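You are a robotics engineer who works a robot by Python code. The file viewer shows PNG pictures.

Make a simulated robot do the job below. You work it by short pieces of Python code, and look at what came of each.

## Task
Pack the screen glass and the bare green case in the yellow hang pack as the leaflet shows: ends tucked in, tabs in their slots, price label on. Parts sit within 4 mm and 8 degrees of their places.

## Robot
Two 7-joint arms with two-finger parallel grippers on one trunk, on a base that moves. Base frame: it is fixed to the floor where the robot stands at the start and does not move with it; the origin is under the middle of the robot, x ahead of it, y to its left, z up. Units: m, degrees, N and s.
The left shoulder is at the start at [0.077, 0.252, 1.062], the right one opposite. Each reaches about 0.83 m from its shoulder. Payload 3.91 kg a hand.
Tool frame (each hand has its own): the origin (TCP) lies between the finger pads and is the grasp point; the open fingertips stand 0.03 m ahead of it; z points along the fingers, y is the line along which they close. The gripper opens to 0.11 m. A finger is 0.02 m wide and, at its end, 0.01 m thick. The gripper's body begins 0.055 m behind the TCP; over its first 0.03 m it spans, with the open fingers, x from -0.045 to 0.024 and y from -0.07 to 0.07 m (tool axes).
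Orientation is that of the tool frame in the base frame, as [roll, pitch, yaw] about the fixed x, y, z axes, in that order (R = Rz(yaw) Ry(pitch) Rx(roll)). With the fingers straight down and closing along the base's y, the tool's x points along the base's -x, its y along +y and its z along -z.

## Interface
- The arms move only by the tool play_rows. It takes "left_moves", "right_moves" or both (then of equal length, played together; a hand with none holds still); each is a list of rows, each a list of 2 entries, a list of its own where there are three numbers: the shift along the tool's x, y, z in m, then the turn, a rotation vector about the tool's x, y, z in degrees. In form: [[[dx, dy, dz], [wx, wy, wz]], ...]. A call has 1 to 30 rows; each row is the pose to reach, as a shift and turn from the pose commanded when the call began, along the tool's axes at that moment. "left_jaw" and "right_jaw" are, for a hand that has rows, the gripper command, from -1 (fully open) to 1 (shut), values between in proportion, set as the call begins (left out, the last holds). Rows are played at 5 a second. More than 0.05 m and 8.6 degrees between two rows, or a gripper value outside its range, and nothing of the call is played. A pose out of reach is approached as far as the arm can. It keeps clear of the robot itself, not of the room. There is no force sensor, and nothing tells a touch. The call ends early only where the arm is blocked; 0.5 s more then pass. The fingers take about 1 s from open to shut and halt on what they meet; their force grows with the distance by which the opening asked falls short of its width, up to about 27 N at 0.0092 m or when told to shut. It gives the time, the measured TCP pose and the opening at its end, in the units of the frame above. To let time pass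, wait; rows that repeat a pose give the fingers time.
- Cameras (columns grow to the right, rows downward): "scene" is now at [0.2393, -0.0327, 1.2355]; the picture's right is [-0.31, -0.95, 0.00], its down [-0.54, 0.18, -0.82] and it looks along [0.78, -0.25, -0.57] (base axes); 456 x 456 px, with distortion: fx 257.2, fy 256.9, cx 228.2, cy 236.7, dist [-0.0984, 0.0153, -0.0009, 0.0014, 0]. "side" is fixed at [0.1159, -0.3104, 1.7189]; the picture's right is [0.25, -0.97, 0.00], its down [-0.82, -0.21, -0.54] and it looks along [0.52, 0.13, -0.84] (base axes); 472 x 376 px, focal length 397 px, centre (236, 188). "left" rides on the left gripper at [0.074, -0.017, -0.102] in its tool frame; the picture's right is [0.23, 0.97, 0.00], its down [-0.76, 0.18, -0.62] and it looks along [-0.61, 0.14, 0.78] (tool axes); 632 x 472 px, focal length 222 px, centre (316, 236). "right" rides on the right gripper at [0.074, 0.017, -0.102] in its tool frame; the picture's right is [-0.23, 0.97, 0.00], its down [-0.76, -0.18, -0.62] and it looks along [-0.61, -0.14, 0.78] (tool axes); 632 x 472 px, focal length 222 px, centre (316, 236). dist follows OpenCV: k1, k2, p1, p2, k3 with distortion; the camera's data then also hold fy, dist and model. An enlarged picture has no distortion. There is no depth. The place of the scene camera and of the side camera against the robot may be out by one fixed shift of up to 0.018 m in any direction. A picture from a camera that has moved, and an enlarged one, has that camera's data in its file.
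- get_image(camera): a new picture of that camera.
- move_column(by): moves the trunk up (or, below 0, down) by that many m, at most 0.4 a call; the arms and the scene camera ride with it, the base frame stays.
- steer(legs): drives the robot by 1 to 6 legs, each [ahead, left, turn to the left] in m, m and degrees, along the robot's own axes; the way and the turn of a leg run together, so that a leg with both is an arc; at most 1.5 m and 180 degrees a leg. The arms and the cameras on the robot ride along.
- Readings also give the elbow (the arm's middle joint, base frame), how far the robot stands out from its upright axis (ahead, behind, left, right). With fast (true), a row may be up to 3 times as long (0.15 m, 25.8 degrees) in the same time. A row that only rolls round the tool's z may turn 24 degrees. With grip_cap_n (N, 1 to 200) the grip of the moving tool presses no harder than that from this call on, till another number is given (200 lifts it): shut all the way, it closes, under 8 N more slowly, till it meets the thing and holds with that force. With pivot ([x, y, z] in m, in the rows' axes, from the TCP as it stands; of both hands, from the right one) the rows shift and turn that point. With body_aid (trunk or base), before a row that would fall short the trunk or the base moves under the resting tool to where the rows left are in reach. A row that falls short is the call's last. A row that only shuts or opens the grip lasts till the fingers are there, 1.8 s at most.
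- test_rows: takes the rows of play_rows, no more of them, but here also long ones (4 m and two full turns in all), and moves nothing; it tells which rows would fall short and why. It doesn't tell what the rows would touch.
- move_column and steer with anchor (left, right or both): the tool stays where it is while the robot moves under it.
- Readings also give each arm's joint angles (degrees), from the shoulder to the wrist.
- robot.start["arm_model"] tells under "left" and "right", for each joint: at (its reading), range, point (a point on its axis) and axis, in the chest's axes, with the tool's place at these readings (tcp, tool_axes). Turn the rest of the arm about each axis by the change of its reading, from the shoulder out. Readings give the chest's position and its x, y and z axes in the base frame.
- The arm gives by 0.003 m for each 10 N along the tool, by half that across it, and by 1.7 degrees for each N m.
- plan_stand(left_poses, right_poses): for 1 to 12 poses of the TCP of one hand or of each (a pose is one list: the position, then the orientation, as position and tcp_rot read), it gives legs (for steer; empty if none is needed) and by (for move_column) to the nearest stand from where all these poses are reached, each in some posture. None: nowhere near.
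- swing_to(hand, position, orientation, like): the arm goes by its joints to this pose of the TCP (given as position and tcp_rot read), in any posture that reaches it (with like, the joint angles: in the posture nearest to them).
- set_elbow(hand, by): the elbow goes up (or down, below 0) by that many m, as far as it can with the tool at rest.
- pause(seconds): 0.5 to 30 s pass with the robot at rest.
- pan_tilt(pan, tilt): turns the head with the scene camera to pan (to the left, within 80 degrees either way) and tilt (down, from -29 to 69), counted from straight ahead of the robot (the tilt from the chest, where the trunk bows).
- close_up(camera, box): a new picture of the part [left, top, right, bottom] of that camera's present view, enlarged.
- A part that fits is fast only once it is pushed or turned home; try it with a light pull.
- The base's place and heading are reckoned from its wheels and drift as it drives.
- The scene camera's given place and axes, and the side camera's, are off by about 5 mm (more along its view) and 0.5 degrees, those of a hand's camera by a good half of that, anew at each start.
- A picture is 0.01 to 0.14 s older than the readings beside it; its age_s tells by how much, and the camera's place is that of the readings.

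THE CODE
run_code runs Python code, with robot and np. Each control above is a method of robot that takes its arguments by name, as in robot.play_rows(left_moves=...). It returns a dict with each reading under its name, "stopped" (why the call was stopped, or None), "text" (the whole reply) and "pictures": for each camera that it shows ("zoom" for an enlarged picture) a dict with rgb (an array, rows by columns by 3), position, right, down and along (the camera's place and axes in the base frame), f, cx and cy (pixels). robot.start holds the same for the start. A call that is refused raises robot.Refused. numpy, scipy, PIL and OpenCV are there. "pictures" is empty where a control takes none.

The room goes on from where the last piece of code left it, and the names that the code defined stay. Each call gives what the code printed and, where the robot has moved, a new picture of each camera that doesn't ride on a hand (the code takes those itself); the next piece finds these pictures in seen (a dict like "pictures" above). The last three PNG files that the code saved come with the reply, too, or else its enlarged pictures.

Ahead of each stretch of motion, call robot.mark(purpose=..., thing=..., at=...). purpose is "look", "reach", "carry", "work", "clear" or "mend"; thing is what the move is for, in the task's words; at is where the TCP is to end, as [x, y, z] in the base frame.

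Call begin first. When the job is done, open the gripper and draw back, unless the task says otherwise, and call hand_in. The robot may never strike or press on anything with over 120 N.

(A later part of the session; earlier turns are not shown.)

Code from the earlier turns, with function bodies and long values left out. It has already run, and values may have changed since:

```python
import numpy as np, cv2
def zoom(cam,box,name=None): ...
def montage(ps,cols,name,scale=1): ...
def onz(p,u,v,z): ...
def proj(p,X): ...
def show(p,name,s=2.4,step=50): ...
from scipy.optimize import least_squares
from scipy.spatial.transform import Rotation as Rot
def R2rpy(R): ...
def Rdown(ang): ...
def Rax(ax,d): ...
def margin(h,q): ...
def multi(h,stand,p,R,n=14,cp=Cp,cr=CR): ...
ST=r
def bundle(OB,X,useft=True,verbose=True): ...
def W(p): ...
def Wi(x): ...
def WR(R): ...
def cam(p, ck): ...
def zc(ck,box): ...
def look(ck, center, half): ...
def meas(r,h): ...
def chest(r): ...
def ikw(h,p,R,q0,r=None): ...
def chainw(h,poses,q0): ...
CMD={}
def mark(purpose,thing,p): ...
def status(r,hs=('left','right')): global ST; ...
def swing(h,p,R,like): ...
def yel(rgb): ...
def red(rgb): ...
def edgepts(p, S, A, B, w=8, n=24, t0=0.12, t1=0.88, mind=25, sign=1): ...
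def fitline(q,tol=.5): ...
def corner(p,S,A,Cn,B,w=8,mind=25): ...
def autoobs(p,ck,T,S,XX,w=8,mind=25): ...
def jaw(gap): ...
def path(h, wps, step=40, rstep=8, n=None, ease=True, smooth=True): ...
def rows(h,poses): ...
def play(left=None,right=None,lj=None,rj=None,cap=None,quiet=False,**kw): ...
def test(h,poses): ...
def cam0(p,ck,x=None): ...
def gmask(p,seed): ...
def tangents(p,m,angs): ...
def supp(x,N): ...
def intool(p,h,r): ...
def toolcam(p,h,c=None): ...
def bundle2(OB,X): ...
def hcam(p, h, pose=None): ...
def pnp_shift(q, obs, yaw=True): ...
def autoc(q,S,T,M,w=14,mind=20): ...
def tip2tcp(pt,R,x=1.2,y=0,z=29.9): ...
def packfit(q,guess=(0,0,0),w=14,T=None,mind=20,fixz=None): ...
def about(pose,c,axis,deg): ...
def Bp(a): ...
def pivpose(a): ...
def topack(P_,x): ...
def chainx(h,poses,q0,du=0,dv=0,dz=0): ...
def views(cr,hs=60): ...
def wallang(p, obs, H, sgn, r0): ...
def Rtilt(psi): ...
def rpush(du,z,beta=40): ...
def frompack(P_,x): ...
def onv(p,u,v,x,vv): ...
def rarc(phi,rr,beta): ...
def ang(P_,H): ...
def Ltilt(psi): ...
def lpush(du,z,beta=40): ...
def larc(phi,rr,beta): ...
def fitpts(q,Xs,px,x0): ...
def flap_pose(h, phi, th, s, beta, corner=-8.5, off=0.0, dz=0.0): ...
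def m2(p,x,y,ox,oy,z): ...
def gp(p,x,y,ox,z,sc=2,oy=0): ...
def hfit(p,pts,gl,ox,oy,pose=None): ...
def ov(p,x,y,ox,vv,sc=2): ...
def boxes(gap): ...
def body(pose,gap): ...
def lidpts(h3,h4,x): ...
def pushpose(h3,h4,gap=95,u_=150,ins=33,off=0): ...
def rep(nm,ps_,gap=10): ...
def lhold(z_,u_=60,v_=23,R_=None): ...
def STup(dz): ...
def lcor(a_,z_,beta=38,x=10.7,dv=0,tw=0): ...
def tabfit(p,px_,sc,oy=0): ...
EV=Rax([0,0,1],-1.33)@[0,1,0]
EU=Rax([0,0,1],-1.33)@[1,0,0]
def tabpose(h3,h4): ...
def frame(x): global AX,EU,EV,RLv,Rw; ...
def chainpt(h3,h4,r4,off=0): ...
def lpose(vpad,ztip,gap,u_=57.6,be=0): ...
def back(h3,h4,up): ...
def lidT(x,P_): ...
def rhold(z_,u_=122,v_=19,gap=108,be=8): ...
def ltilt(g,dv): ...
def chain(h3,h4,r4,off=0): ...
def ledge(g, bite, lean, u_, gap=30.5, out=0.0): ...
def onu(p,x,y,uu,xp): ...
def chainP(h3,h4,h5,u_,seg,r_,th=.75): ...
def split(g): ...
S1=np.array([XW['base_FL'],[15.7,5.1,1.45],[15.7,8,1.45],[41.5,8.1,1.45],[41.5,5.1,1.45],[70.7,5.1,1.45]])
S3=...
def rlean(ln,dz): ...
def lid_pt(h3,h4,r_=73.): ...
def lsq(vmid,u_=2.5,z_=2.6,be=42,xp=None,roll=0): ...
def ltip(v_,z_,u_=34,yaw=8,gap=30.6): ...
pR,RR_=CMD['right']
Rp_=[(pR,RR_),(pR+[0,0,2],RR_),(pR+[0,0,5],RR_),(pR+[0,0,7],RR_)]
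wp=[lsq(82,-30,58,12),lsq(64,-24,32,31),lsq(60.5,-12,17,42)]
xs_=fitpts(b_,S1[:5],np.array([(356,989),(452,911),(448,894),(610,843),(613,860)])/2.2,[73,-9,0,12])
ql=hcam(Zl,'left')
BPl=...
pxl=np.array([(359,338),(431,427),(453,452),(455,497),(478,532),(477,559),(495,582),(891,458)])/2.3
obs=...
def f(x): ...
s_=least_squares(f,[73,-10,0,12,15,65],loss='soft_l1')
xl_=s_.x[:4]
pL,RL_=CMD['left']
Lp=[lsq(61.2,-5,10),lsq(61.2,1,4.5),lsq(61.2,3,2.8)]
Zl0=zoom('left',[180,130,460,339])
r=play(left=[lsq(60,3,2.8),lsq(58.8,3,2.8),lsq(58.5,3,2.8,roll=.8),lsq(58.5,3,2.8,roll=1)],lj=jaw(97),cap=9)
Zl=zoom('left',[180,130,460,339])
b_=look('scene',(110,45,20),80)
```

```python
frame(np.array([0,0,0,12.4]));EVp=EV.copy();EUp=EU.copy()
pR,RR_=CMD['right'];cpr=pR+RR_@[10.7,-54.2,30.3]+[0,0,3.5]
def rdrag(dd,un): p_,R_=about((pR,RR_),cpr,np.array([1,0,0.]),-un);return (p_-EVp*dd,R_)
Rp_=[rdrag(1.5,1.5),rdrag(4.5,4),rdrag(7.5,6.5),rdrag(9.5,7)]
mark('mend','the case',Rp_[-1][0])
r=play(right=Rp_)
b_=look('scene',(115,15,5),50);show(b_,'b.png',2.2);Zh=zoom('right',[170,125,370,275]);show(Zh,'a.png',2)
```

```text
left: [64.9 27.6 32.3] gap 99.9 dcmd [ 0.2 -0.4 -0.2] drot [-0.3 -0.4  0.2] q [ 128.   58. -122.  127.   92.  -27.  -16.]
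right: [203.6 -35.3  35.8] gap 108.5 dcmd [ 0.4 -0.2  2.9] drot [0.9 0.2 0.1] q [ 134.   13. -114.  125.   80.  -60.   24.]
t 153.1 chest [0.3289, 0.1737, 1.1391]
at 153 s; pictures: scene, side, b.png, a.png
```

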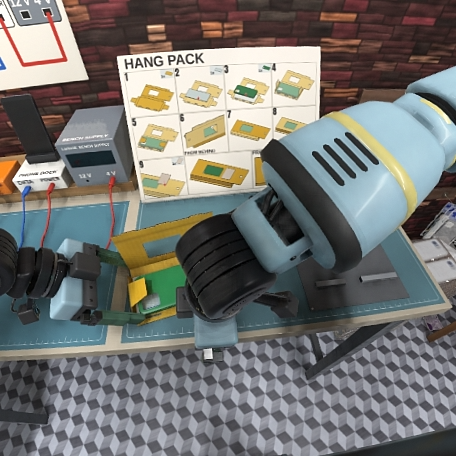

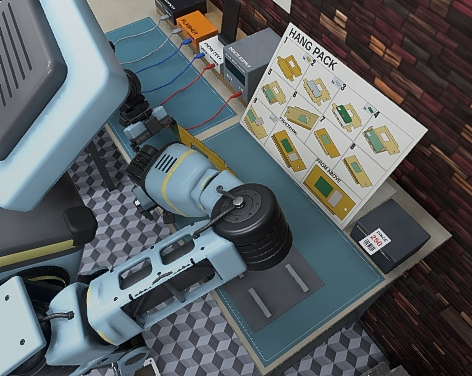

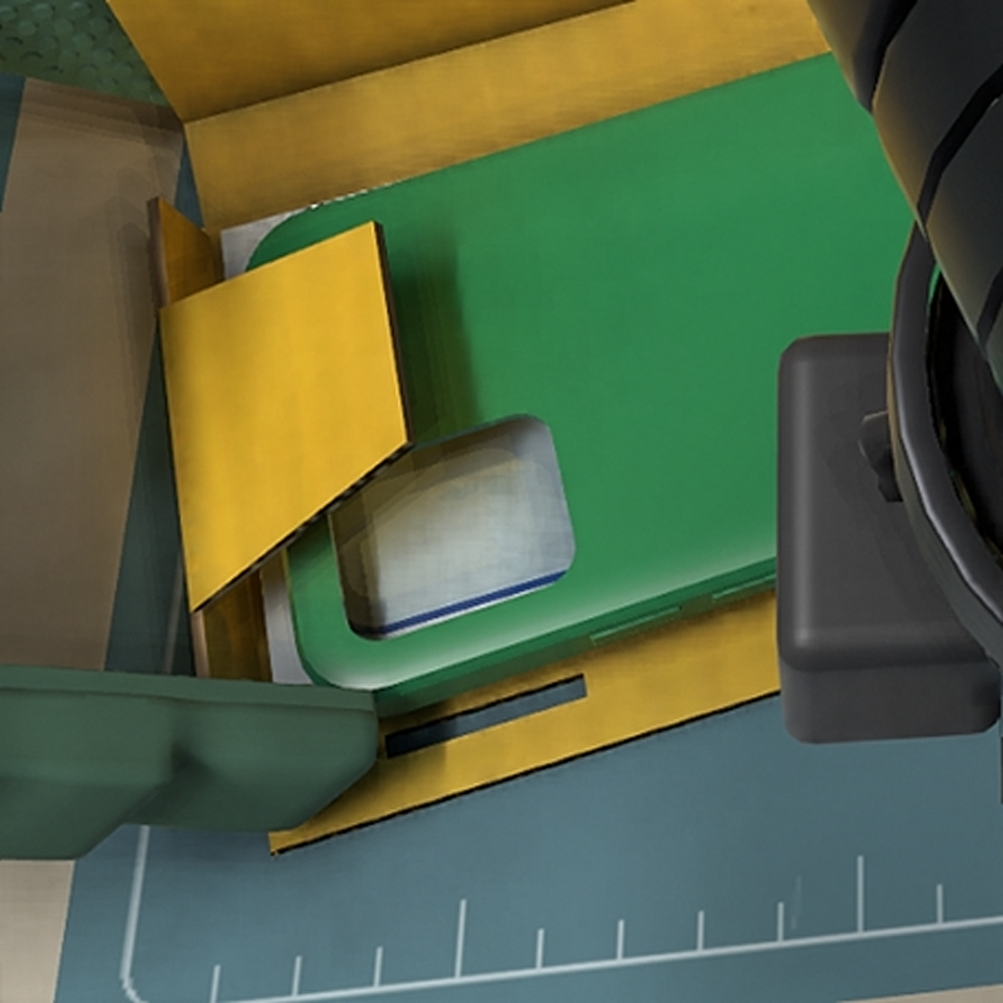

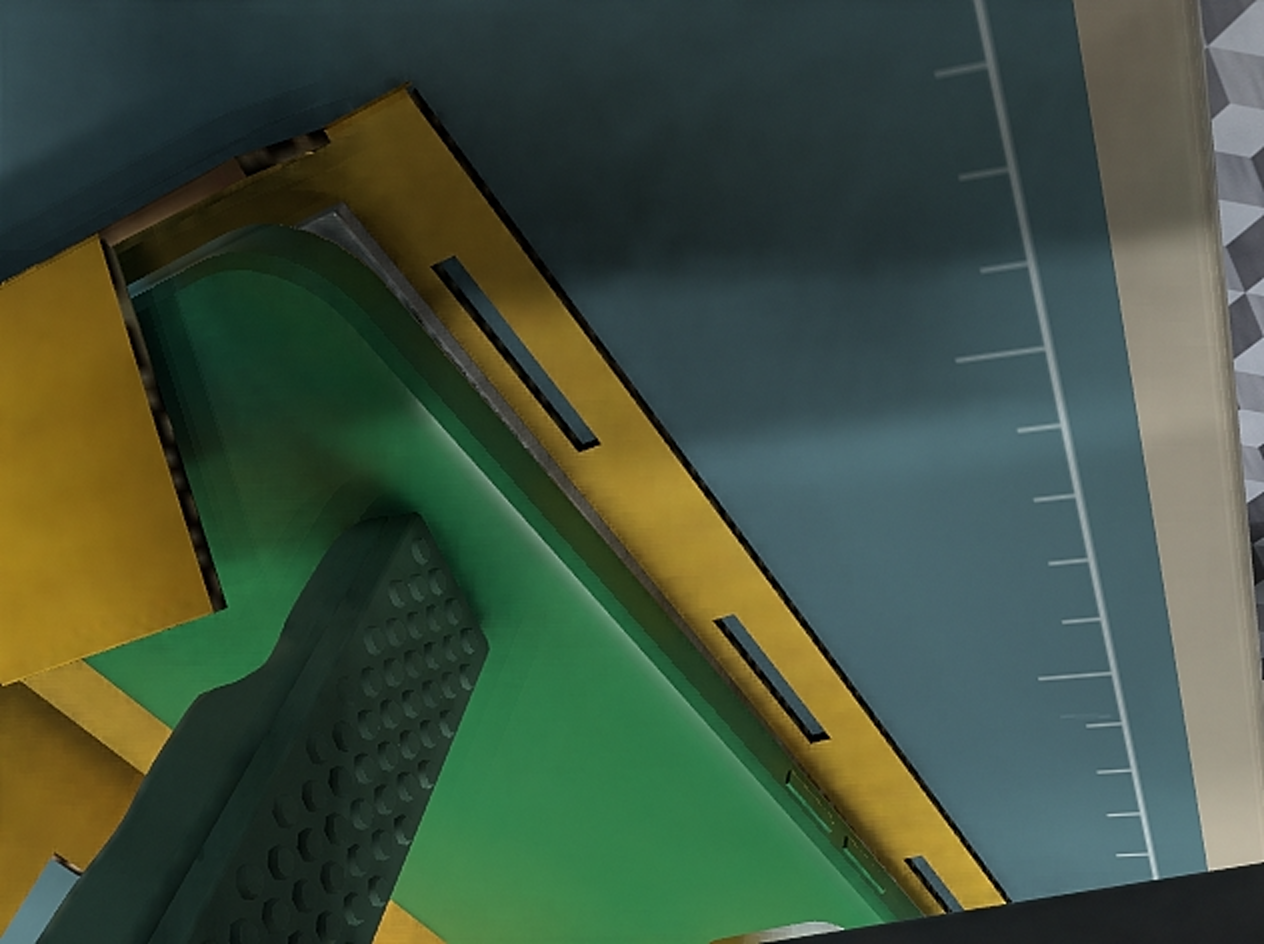

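```python
xs_=fitpts(b_,S1[:5],np.array([(273,852),(389,757),(386,737),(583,675),(585,696)])/2.2,[73,-9,0,12])
def sp(x,y,z): return topack(onz(b_,x/2.2,y/2.2,z+xs_[2]),xs_)
print('case front',sp(450,694,2.4),sp(770,596,2.4),'left',sp(297,630,11),'rear top',sp(400,182,11.5),sp(820,55,11.5),'hole R',sp(570,510,13.3),'glass BL',sp(221,231,2.3),'glass left',sp(268,660,2.3))
qr=hcam(Zh,'right',meas(ST,'right'))
S3b=np.vstack([S3,[[41.5,8.1,1.45],[41.5,5.1,1.45]]])
xr=fitpts(qr,S3b,np.array([(408,87),(430,266),(455,257),(600,443),(579,451),(713,620),(733,615),(830,738),(811,743),(904,860),(919,856)])/2,[73,-9,0,12])
def rp_(x,y,z): return topack(onz(qr,x/2,y/2,z+xr[2]),xr)
print('glass FR',rp_(339,205,2.3),'case front',rp_(430,330,2.4),rp_(700,641,2.4),rp_(915,915,2.4),'case right',rp_(200,249,2.4))
```

```text
[ 73.03 -10.54  -1.21  12.37] res 0.6
case front [24.7 10.7  2.4] [67.2 10.5  2.4] left [ 8.4 21.7 11. ] rear top [29.9 84.5 11.5] [91.3 86.2 11.5] hole R [45.2 25.7 13.3] glass BL [ 2.8 90.7  2.3] glass left [ 2.4 23.1  2.3]
[73.7  -9.24 -0.16 12.51] res 1.7
glass FR [160.9  12.1   2.3] case front [145.7  13.1   2.4] [94.5 11.2  2.4] [28.4 12.3  2.4] case right [162.9  30.    2.4]
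at 153 s; pictures: none, as the robot has not moved
```

```python
pR,RR_=CMD['right'];Rw=Rdown(0)
Rp_=[(pR-EUp*1.2+[0,0,.5],RR_),(pR-EUp*1.2+[0,0,7],RR_),(pR+[0,0,26],RR_)]
mark('clear','the case',np.array([212,40,150.]))
r=play(right=Rp_,quiet=True)
Rp_=path('right',[(np.array([208,-12,112.]),Rax([1,0,0],4)@Rax([0,1,0],4)@Rw),(np.array([212,36,150.]),Rw)],step=42)
r=play(right=Rp_,rj=jaw(.5),quiet=True)
pL,RL_=CMD['left'];fc=frompack([0,8.2,10],xl_*[1,1,0,1]);cen=frompack([83.7,49.5,0],xl_*[1,1,0,1])
def sqz(roll,dv,t):
    p_,R_=about((pL-EVp*dv,RL_),fc,EUp,roll);p_,R_=about((p_,R_),cen,[0,0,1],-12.4*t);return (p_+np.array([2,21,0])*t,R_)
Lp=[sqz(2,1,0),sqz(4,2.7,.04),sqz(4.8,4.5,.16),sqz(5,6.2,.38),sqz(5,7.2,.62),sqz(5,7.2,.84),sqz(5,7.2,.97),sqz(5,7.2,1)]
test('left',Lp)
mark('work','spine',Lp[-1][0])
r=play(left=Lp,lj=jaw(75),cap=26)
print([l for l in r['text'].split('\n') if 'reach' in l or 'stop' in l])
Zl=zoom('left',[160,110,480,349]);show(Zl,'a.png',2);a=look('scene',(140,55,20),100);d=look('side',(140,55,20),90);montage([a,d],2,'b.png',1.8)
```

```text
right: [204.2 -35.5  60.1] gap 108.4 dcmd [ 1.1 -0.4  1.2] drot [ 0.2  0.2 -0.1] q [ 136.   14. -111.  125.   85.  -62.   21.]
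t 154.1 chest [0.3288, 0.1735, 1.1391]
right: [212.7  34.7 150.1] gap 0.0 dcmd [ 0.7 -1.3  0.1] drot [-0.2 -0.   0.3] q [ 141.   14. -104.  104.  111.  -78.   -6.]
t 155.7 chest [0.3289, 0.1735, 1.139]
every row is in reach
left: [65.5 58.6 36.3] gap 81.2 dcmd [-0.8 -1.2  0.2] drot [-0.2 -0.2  0.5] q [ 124.   54. -116.  117.  110.  -32.  -47.]
right: [212.7  34.7 150.2] gap 0.0 dcmd [ 0.7 -1.3  0.2] drot [-0.1 -0.   0.3] q [ 141.   14. -104.  104.  111.  -78.   -6.]
t 157.6 chest [0.3288, 0.1751, 1.1381]
[]
at 158 s; pictures: scene, side, a.png, b.png
```

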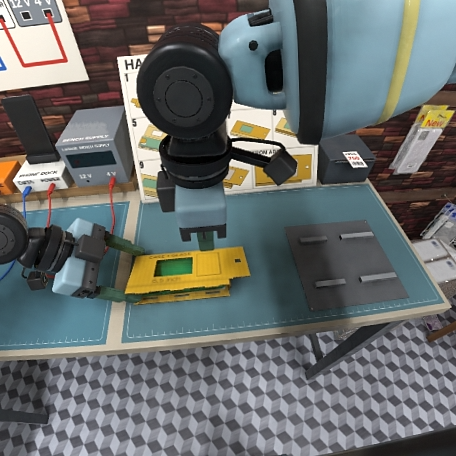

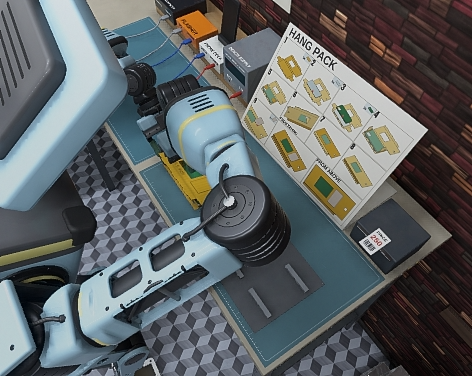

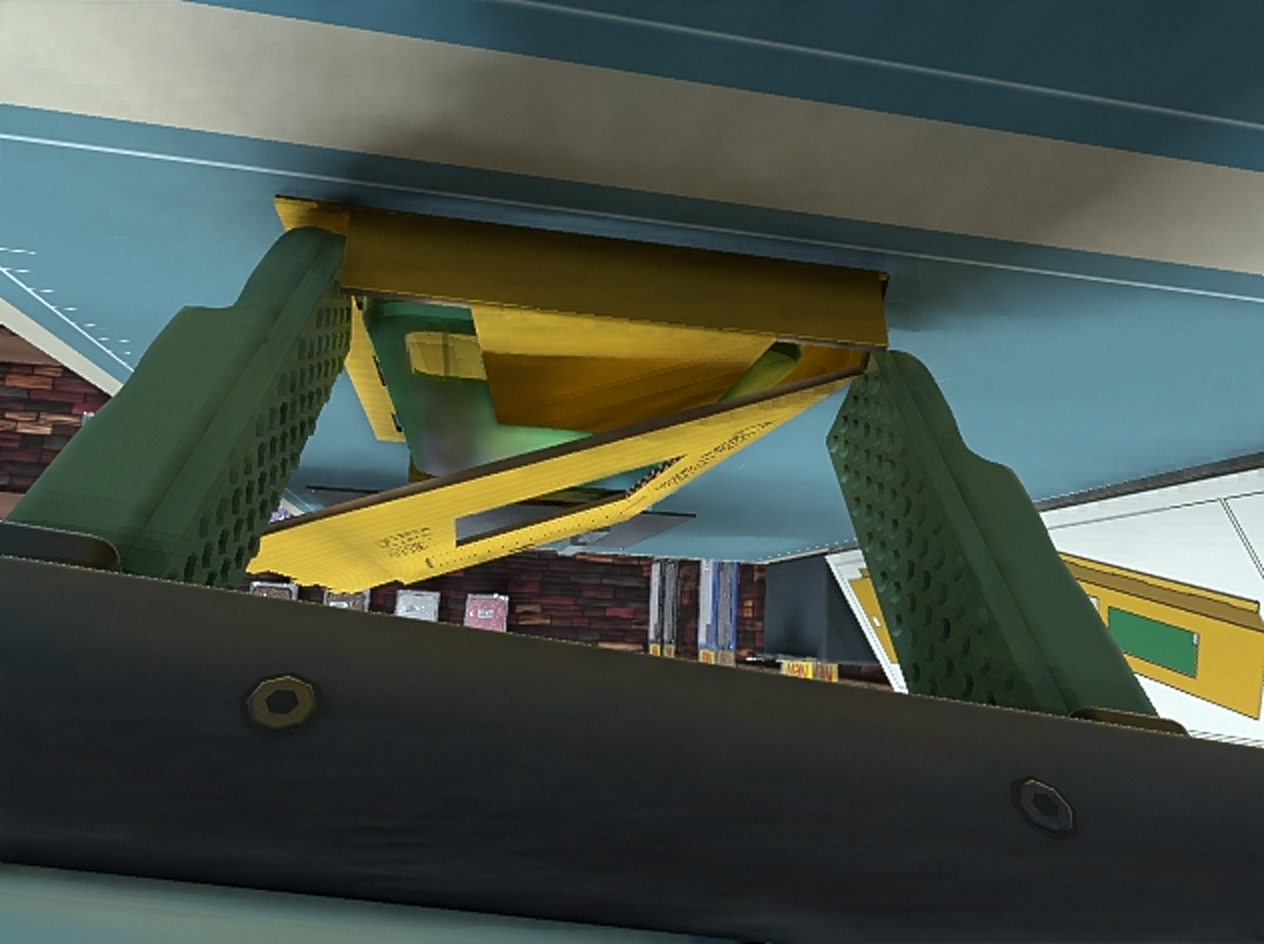

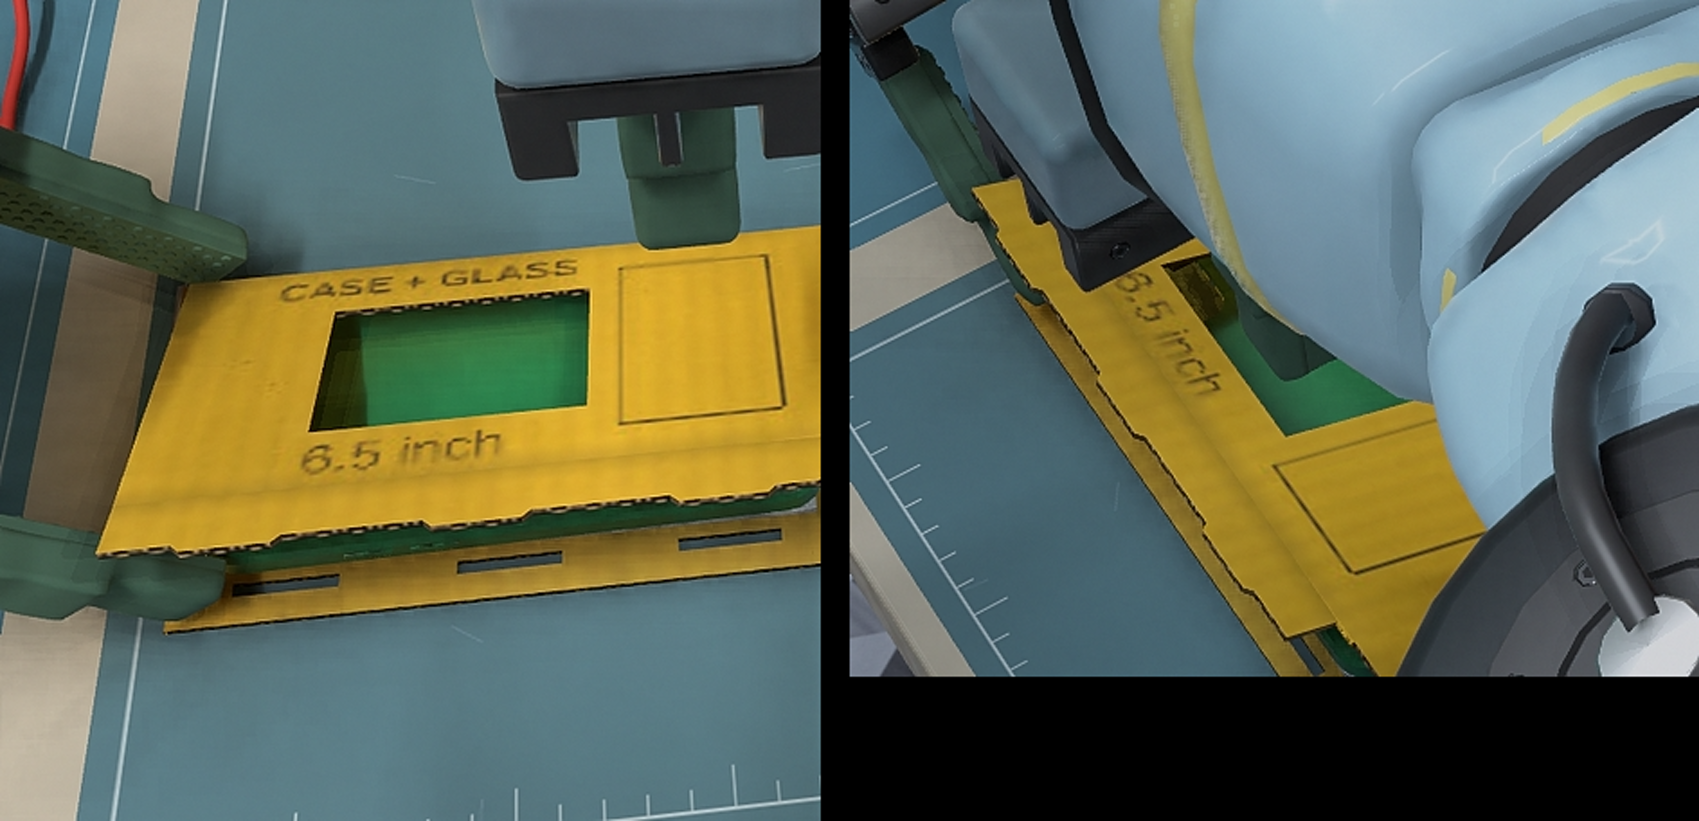

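```python
import inspect
a=look('scene',[160,55,10],130); b=look('side',[160,55,10],130)
pl=robot.get_image(camera='left')['pictures']['left'];pr=robot.get_image(camera='right')['pictures']['right']
show(a,'a.png',2.4);show(b,'b.png',2.6);montage([pl,pr],2,'c.png',1.4)
print(a['rgb'].shape,b['rgb'].shape)
```

```text
(456, 456, 3) (376, 472, 3)
at 158 s; pictures: a.png, b.png, c.png
```

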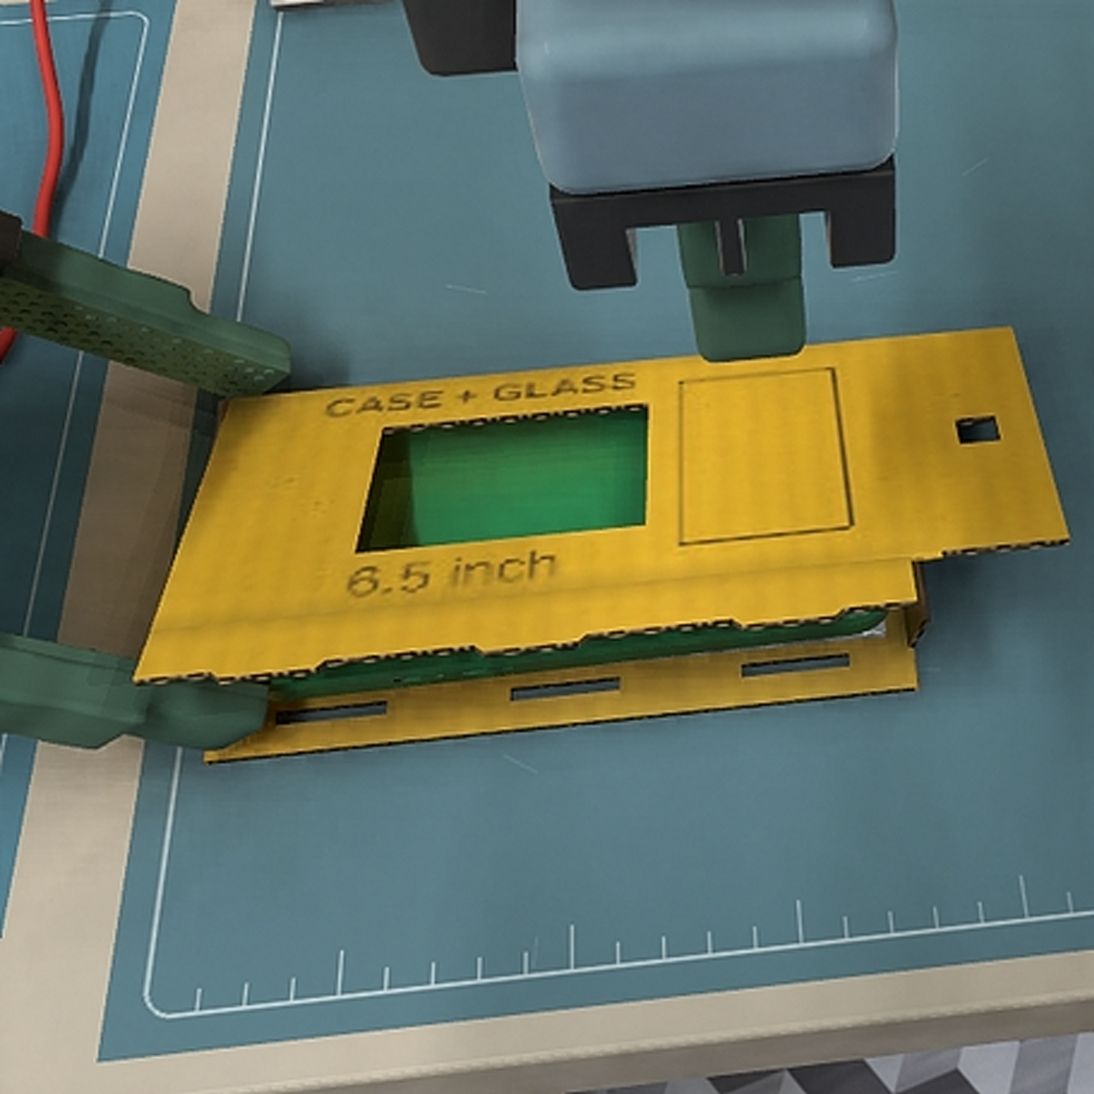

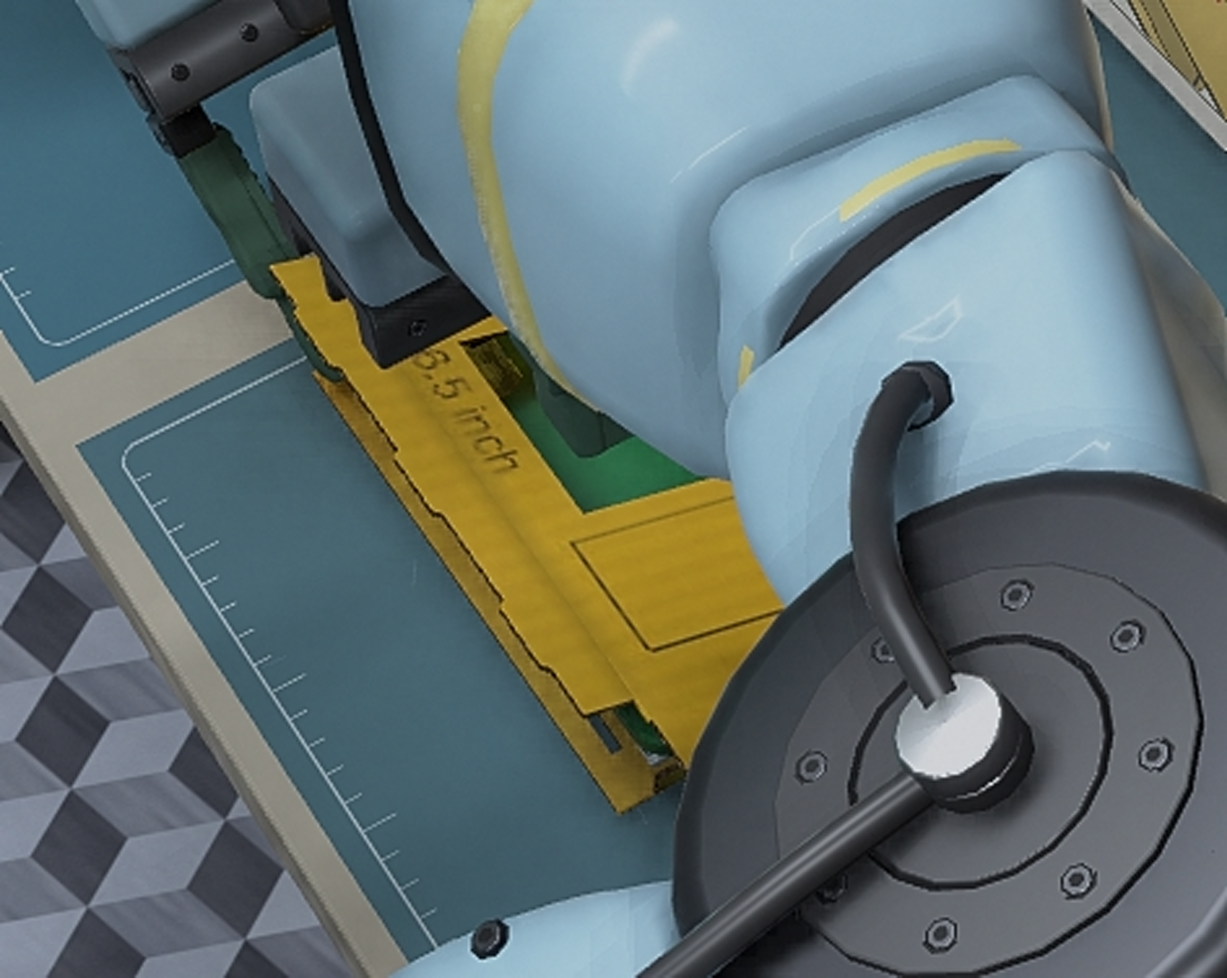

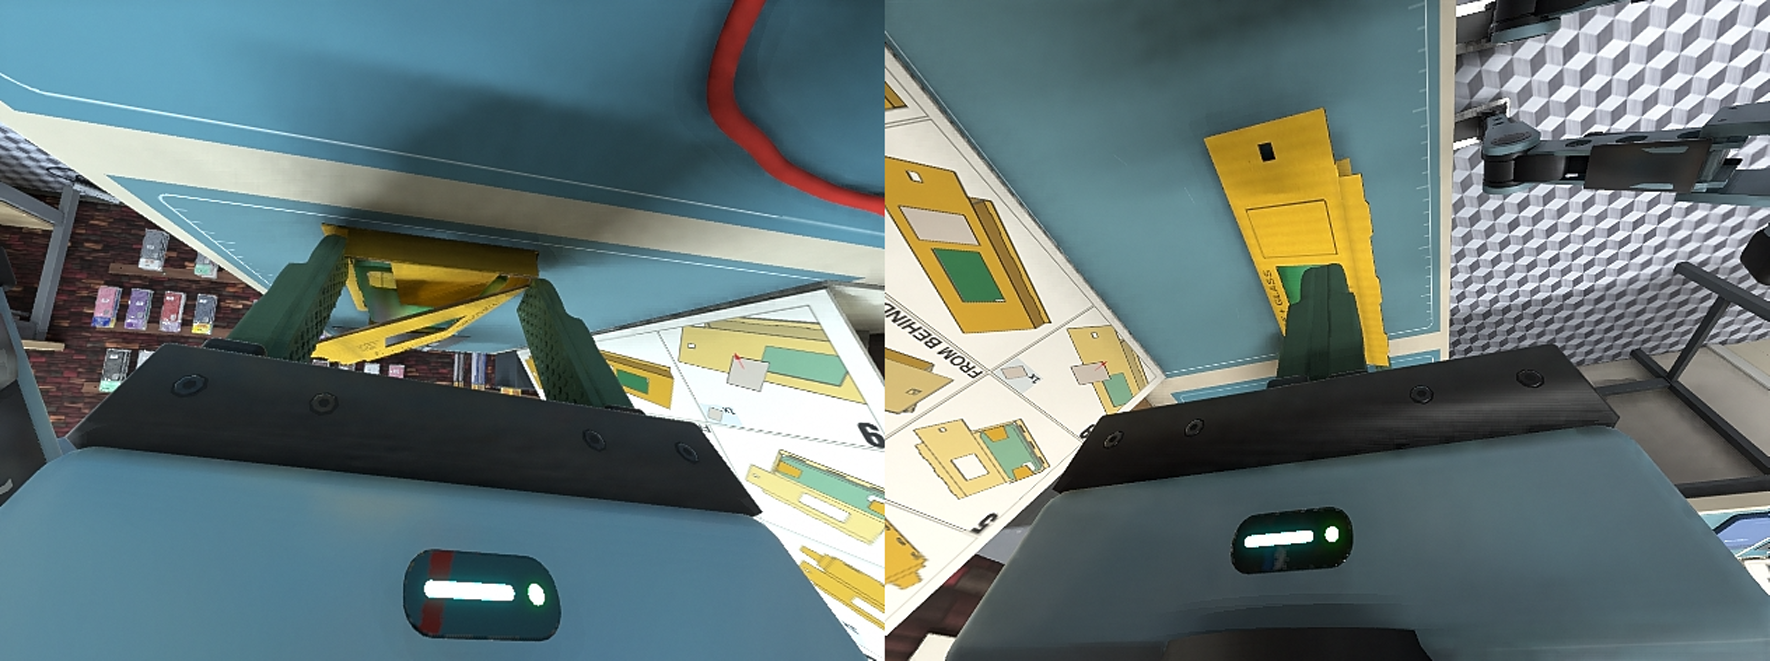

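```python
q1=look('scene',[115,12,1],50);q2=look('scene',[215,12,1],50)
montage([q1,q2],2,'a.png',1.9)
zl=hcam(zoom('left',[200,130,420,294]),'left');show(zl,'b.png',2.4)
print(q1['rgb'].shape,zl['rgb'].shape)
```

```text
(456, 456, 3) (472, 632, 3)
at 158 s; pictures: a.png, b.png
```

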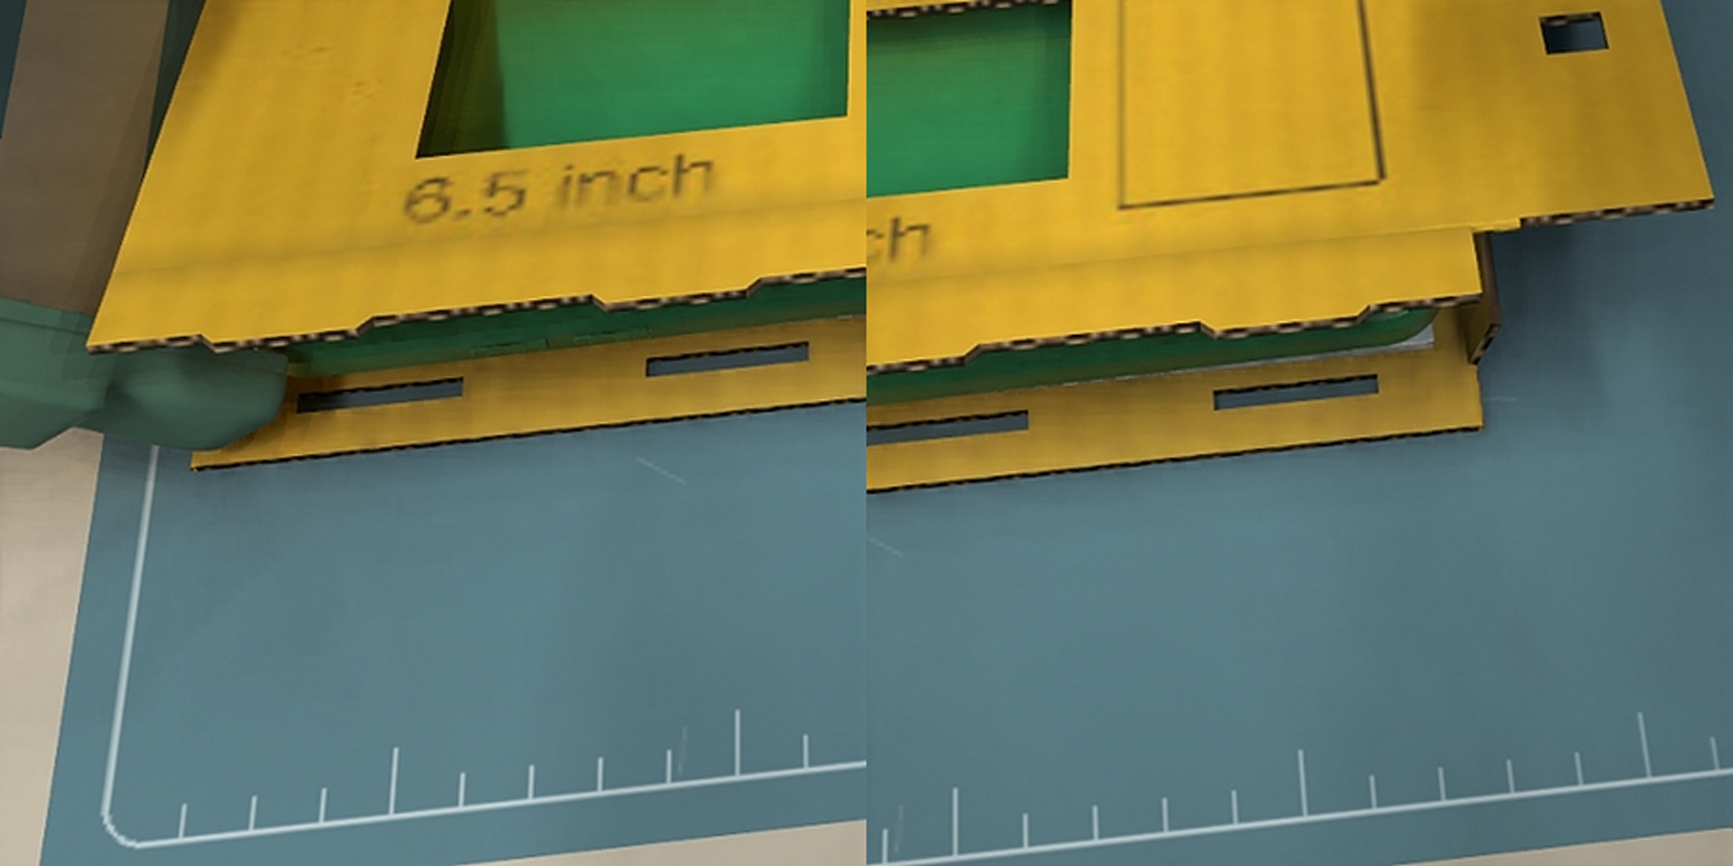

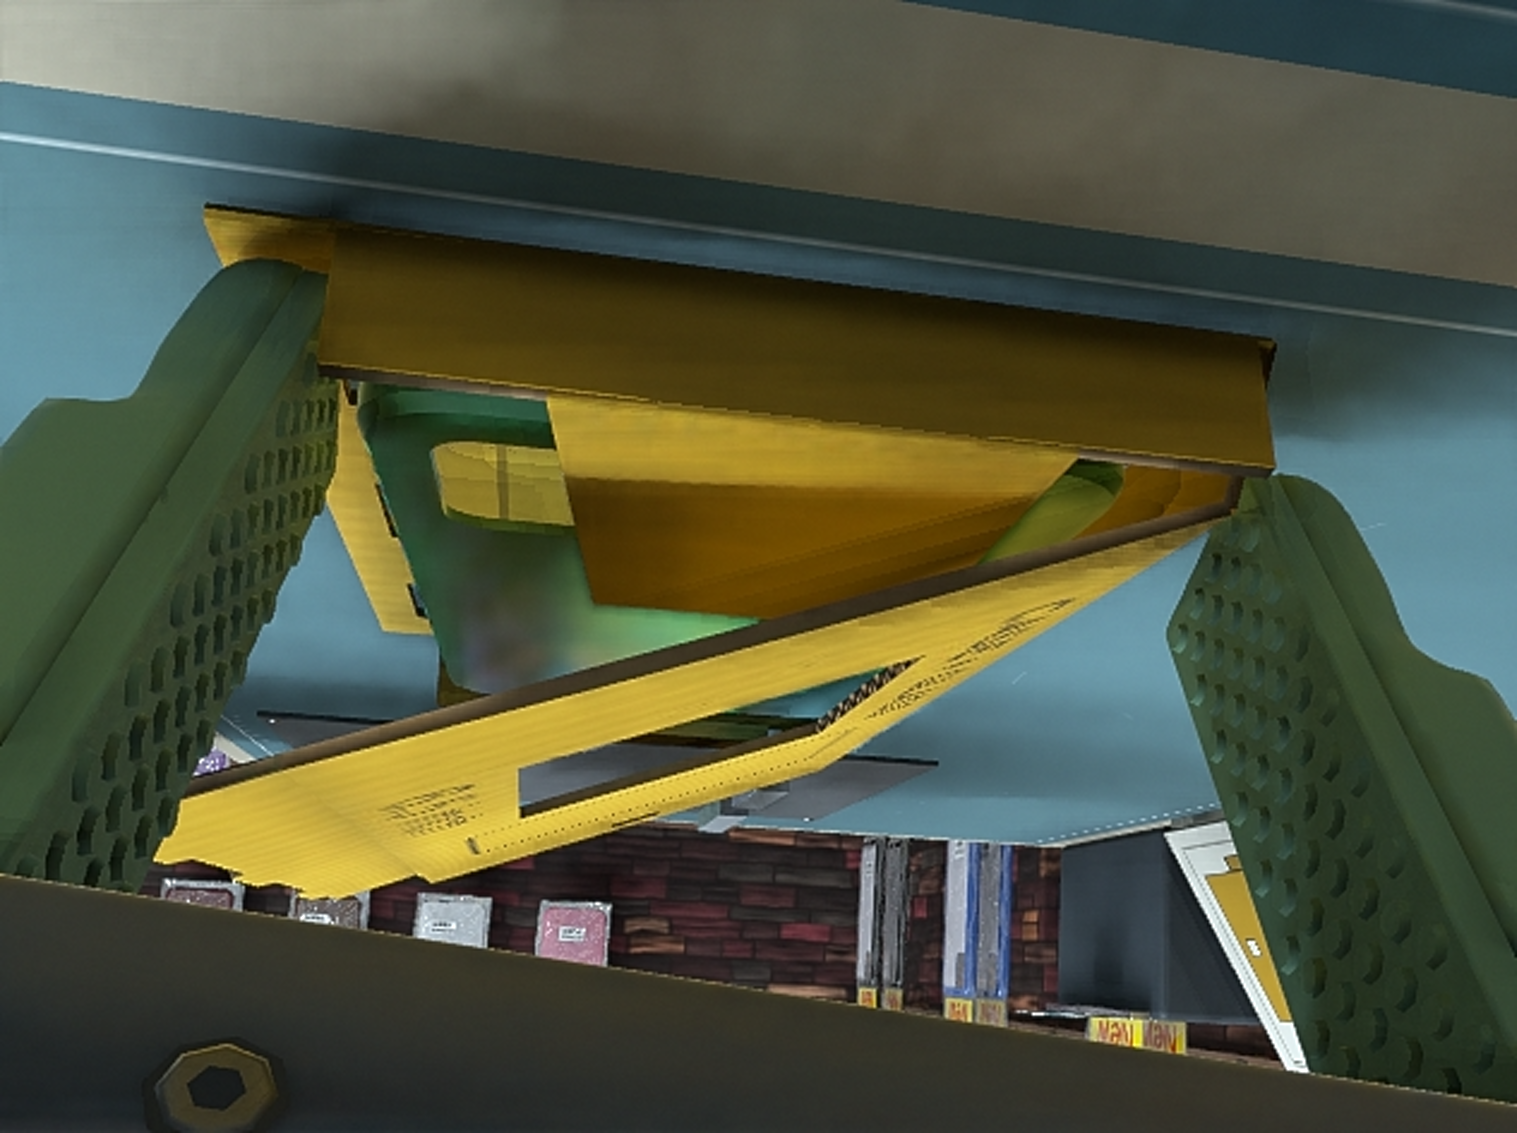

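```python
x1=fitpts(q1,S1,np.array([[191,465],[298,412],[298,395],[462,378],[462,395],[647,376]])/1.9,[75,11,0,0])
x2=fitpts(q2,S3[:7],(np.array([[1483,426],[1378,375],[1378,392],[1215,409],[1215,392],[1028,410],[1028,427]])-[866.4,0])/1.9,[75,11,0,0])
P1=np.array([[191,465],[298,412],[298,395],[462,378],[462,395],[647,376]])/1.9;P2=(np.array([[1483,426],[1378,375],[1378,392],[1215,409],[1215,392],[1028,410],[1028,427]])-[866.4,0])/1.9
f=lambda x:np.concatenate([(proj(q1,frompack(S1,x))-P1).ravel(),(proj(q2,frompack(S3[:7],x))-P2).ravel()])
s=least_squares(f,[75,11,0,0]);xs_=s.x;print(xs_,np.abs(s.fun).max())
# hinge angles
obs=[((0.5,1,0),(226,399)),((202.3,1,0.3),(1012,327)),((202.3,1,85.6),(1069,540)),((1,2,15.3),(134,680)),((166.4,2,15.3),(917,600)),((41.7,1,18.4),(383,428)),((107.4,1,18.4),(647,404)),((107.4,1,66.3),(645,524)),((41.7,1,66.3),(357,551))]
for th in (.75,-.75):
    g=lambda h:np.concatenate([proj(a,frompack(chainP(*h,u_,sg,r_,th),xs_))-np.array(px)/2.4 for (u_,sg,r_),px in obs])
    s=least_squares(g,[100,63,0]);print(th,s.x,np.round(s.fun,1))
print(chainP(90,90,90,0,1,40,.75))
# hand cam
for nm,px in (('FL',(204,207)),('wallFb',(331,228)),('baseBL',(1276,343))): print(nm,topack(onz(zl,px[0]/2.4,px[1]/2.4,1.0),xs_*[1,1,0,1]))
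```

```text
[76.15 10.28  0.83 -0.16] res 0.7
[75.98 10.79  0.5  -0.2 ] res 0.8
[75.8408 10.7678  0.1862 -0.0159] 0.8337922428404454
0.75 [102.5958  57.1449   1.2285] [ 2.4  0.1 -0.   1.2 -0.2 -0.4  1.2 -0.8 -0.   0.3  0.8 -0.4  0.9 -0.4
  0.5  0.2 -0.2  0.5]
-0.75 [106.4879  53.3441   0.9412] [ 1.8 -0.1  0.2  0.9  0.1 -0.4  0.4 -0.5  0.1  0.4  0.3 -0.5  0.8 -0.6
  0.3  0.3 -0.7  0.6]
[ 0.  53.  16.7]
FL [-4.7  1.2  1. ]
wallFb [-3.7 10.8  1. ]
baseBL [-3.4 93.3  1. ]
at 158 s; pictures: none, as the robot has not moved
```

```python
xs_[2]=0;frame(xs_)
print(meas(ST,'left'),meas(ST,'right'))
mark('work','lid',[212,36,63])
ps=path('right',[([212,36,80],Rdown(0))],step=35,ease=False)+[(np.array([212,36,z_]),Rdown(0)) for z_ in (72,66,63)]
test('right',ps+[(np.array([212,36,46.]),Rdown(0))])
r=play(right=ps)
a=look('scene',[160,55,10],130);zl=hcam(zoom('left',[200,130,420,294]),'left')
show(a,'a.png',2.4);show(zl,'b.png',2)
```

```text
(array([65.5381, 58.6156, 36.2806]), array([[-0.7418, -0.0082,  0.6706],
       [ 0.0617,  0.9949,  0.0804],
       [-0.6678,  0.101 , -0.7374]])) (array([212.6556,  34.6692, 150.1806]), array([[ 1.    ,  0.0061,  0.    ],
       [ 0.0061, -1.    , -0.0017],
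       [ 0.    ,  0.0017, -1.    ]]))
every row is in reach
left: [65.6 59.  36.3] gap 81.3 dcmd [-0.8 -0.8  0.2] drot [-0.  -0.1 -0. ] q [ 126.   54. -118.  117.  112.  -32.  -47.]
right: [214.6  34.2  65.6] gap 0.0 dcmd [ 2.6 -1.8  2.6] drot [-0.2  0.1  0.3] q [ 134.   13. -110.  105.  103.  -70.   -4.]
t 158.9 chest [0.3298, 0.1735, 1.1359]
at 159 s; pictures: scene, side, a.png, b.png
```

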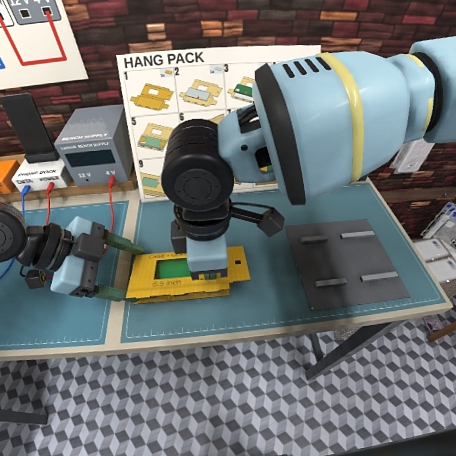

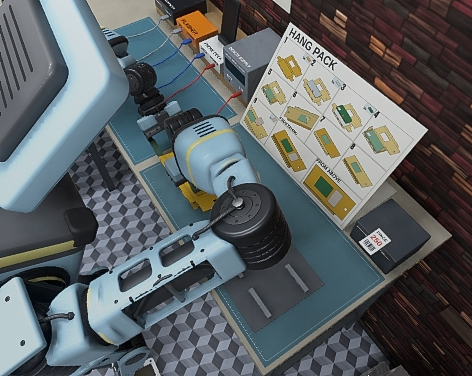

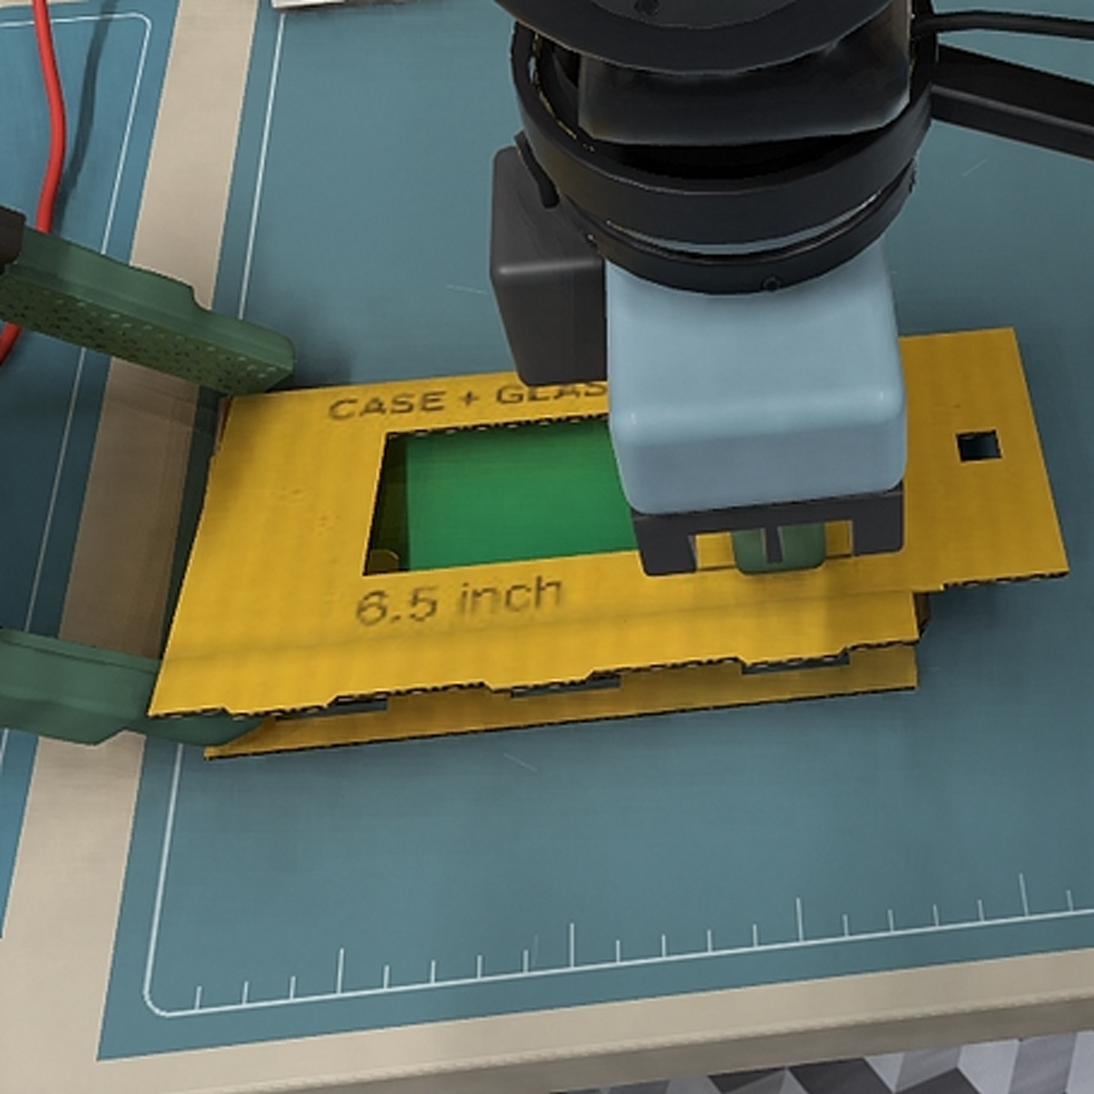

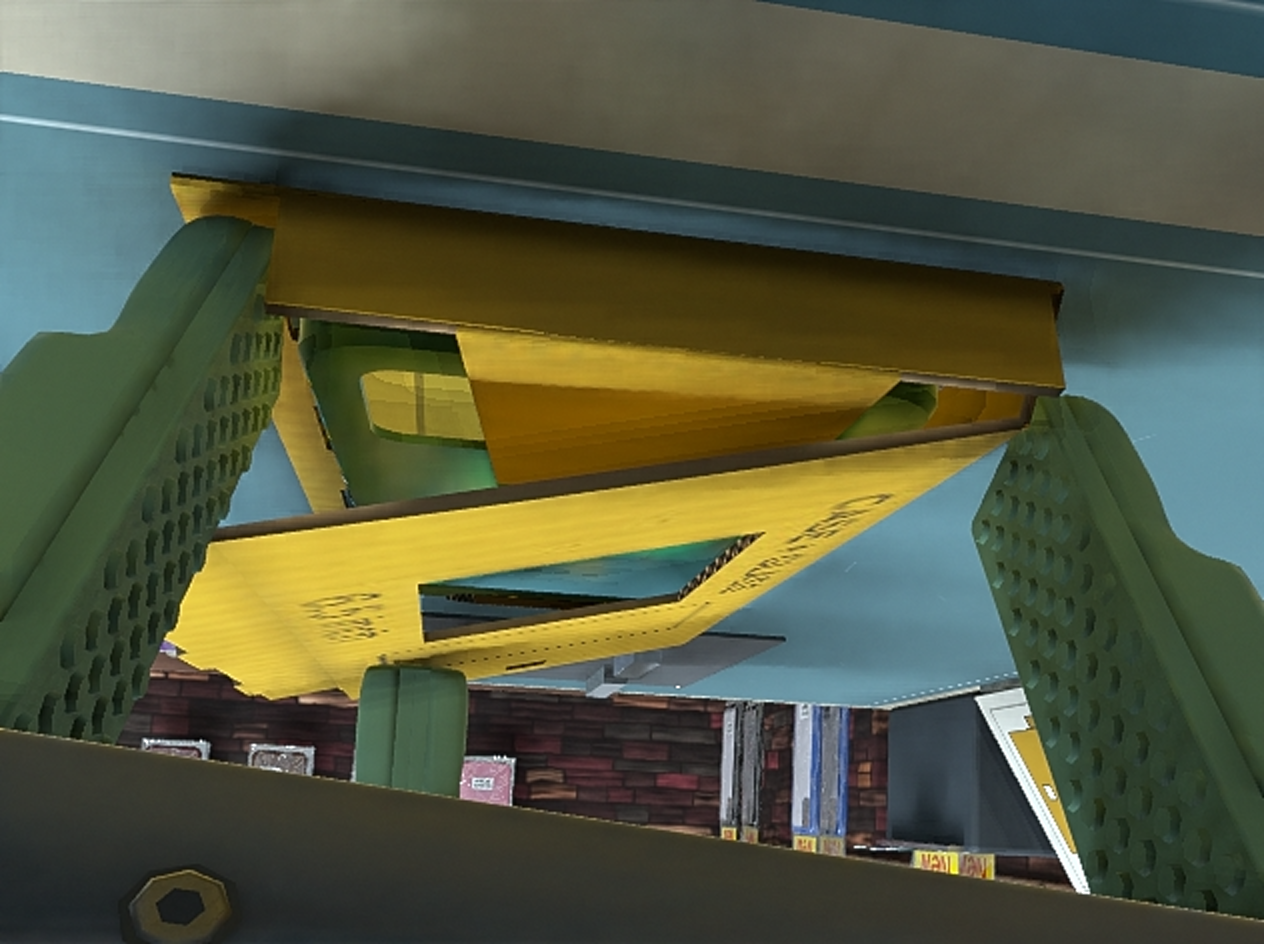

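```python
xl_=xs_+[-2,2,0,0]
def lcorner(pose): return topack(pose[0]+pose[1]@[10.7,0,30.3],xl_)
c0=lcorner(CMD['left']);print(c0)
LP=[lsq(c0[1]+dv,c0[0]+du,c0[2]+dz,be,xl_,ro) for du,dv,dz,be,ro in ((-5,0,2.5,42,6),(-15,0,8,41,5),(-22,0,15,37,3.5),(-22,-.5,21,30,2),(-16,-1,23,23.5,.7),(-6,-1.5,22,18.5,0),(2,-2,20,15.7,0),(5,-2.3,19,15,0))]
for p in LP: print(lcorner(p),np.round(p[0],1))
print(np.round(Rot.from_matrix(LP[0][1]@CMD['left'][1].T).as_rotvec(degrees=True),1))
RP=[(np.array([212,36.5,z_]),Rdown(0)) for z_ in (63,61.5,57.5,52.5,48.5,46.5,46.5,46.5)]
test('left',LP+[lsq(47,8,2,15,xl_)])
for pl_,pr_ in zip(LP[-2:],RP[-2:]):
    from scipy.spatial import cKDTree
    print(cKDTree(body(pl_,100)).query(body(pr_,0))[0].min())
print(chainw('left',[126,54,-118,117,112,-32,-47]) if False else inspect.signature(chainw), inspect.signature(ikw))
```

```text
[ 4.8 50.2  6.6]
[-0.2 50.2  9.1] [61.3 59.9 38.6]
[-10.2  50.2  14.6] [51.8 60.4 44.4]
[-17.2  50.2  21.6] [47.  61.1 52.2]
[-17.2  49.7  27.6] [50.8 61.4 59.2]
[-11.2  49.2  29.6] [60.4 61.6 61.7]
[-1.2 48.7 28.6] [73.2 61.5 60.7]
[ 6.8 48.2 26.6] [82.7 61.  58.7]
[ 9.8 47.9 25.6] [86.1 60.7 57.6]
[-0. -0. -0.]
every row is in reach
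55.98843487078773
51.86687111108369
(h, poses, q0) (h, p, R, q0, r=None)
at 159 s; pictures: scene, side
```

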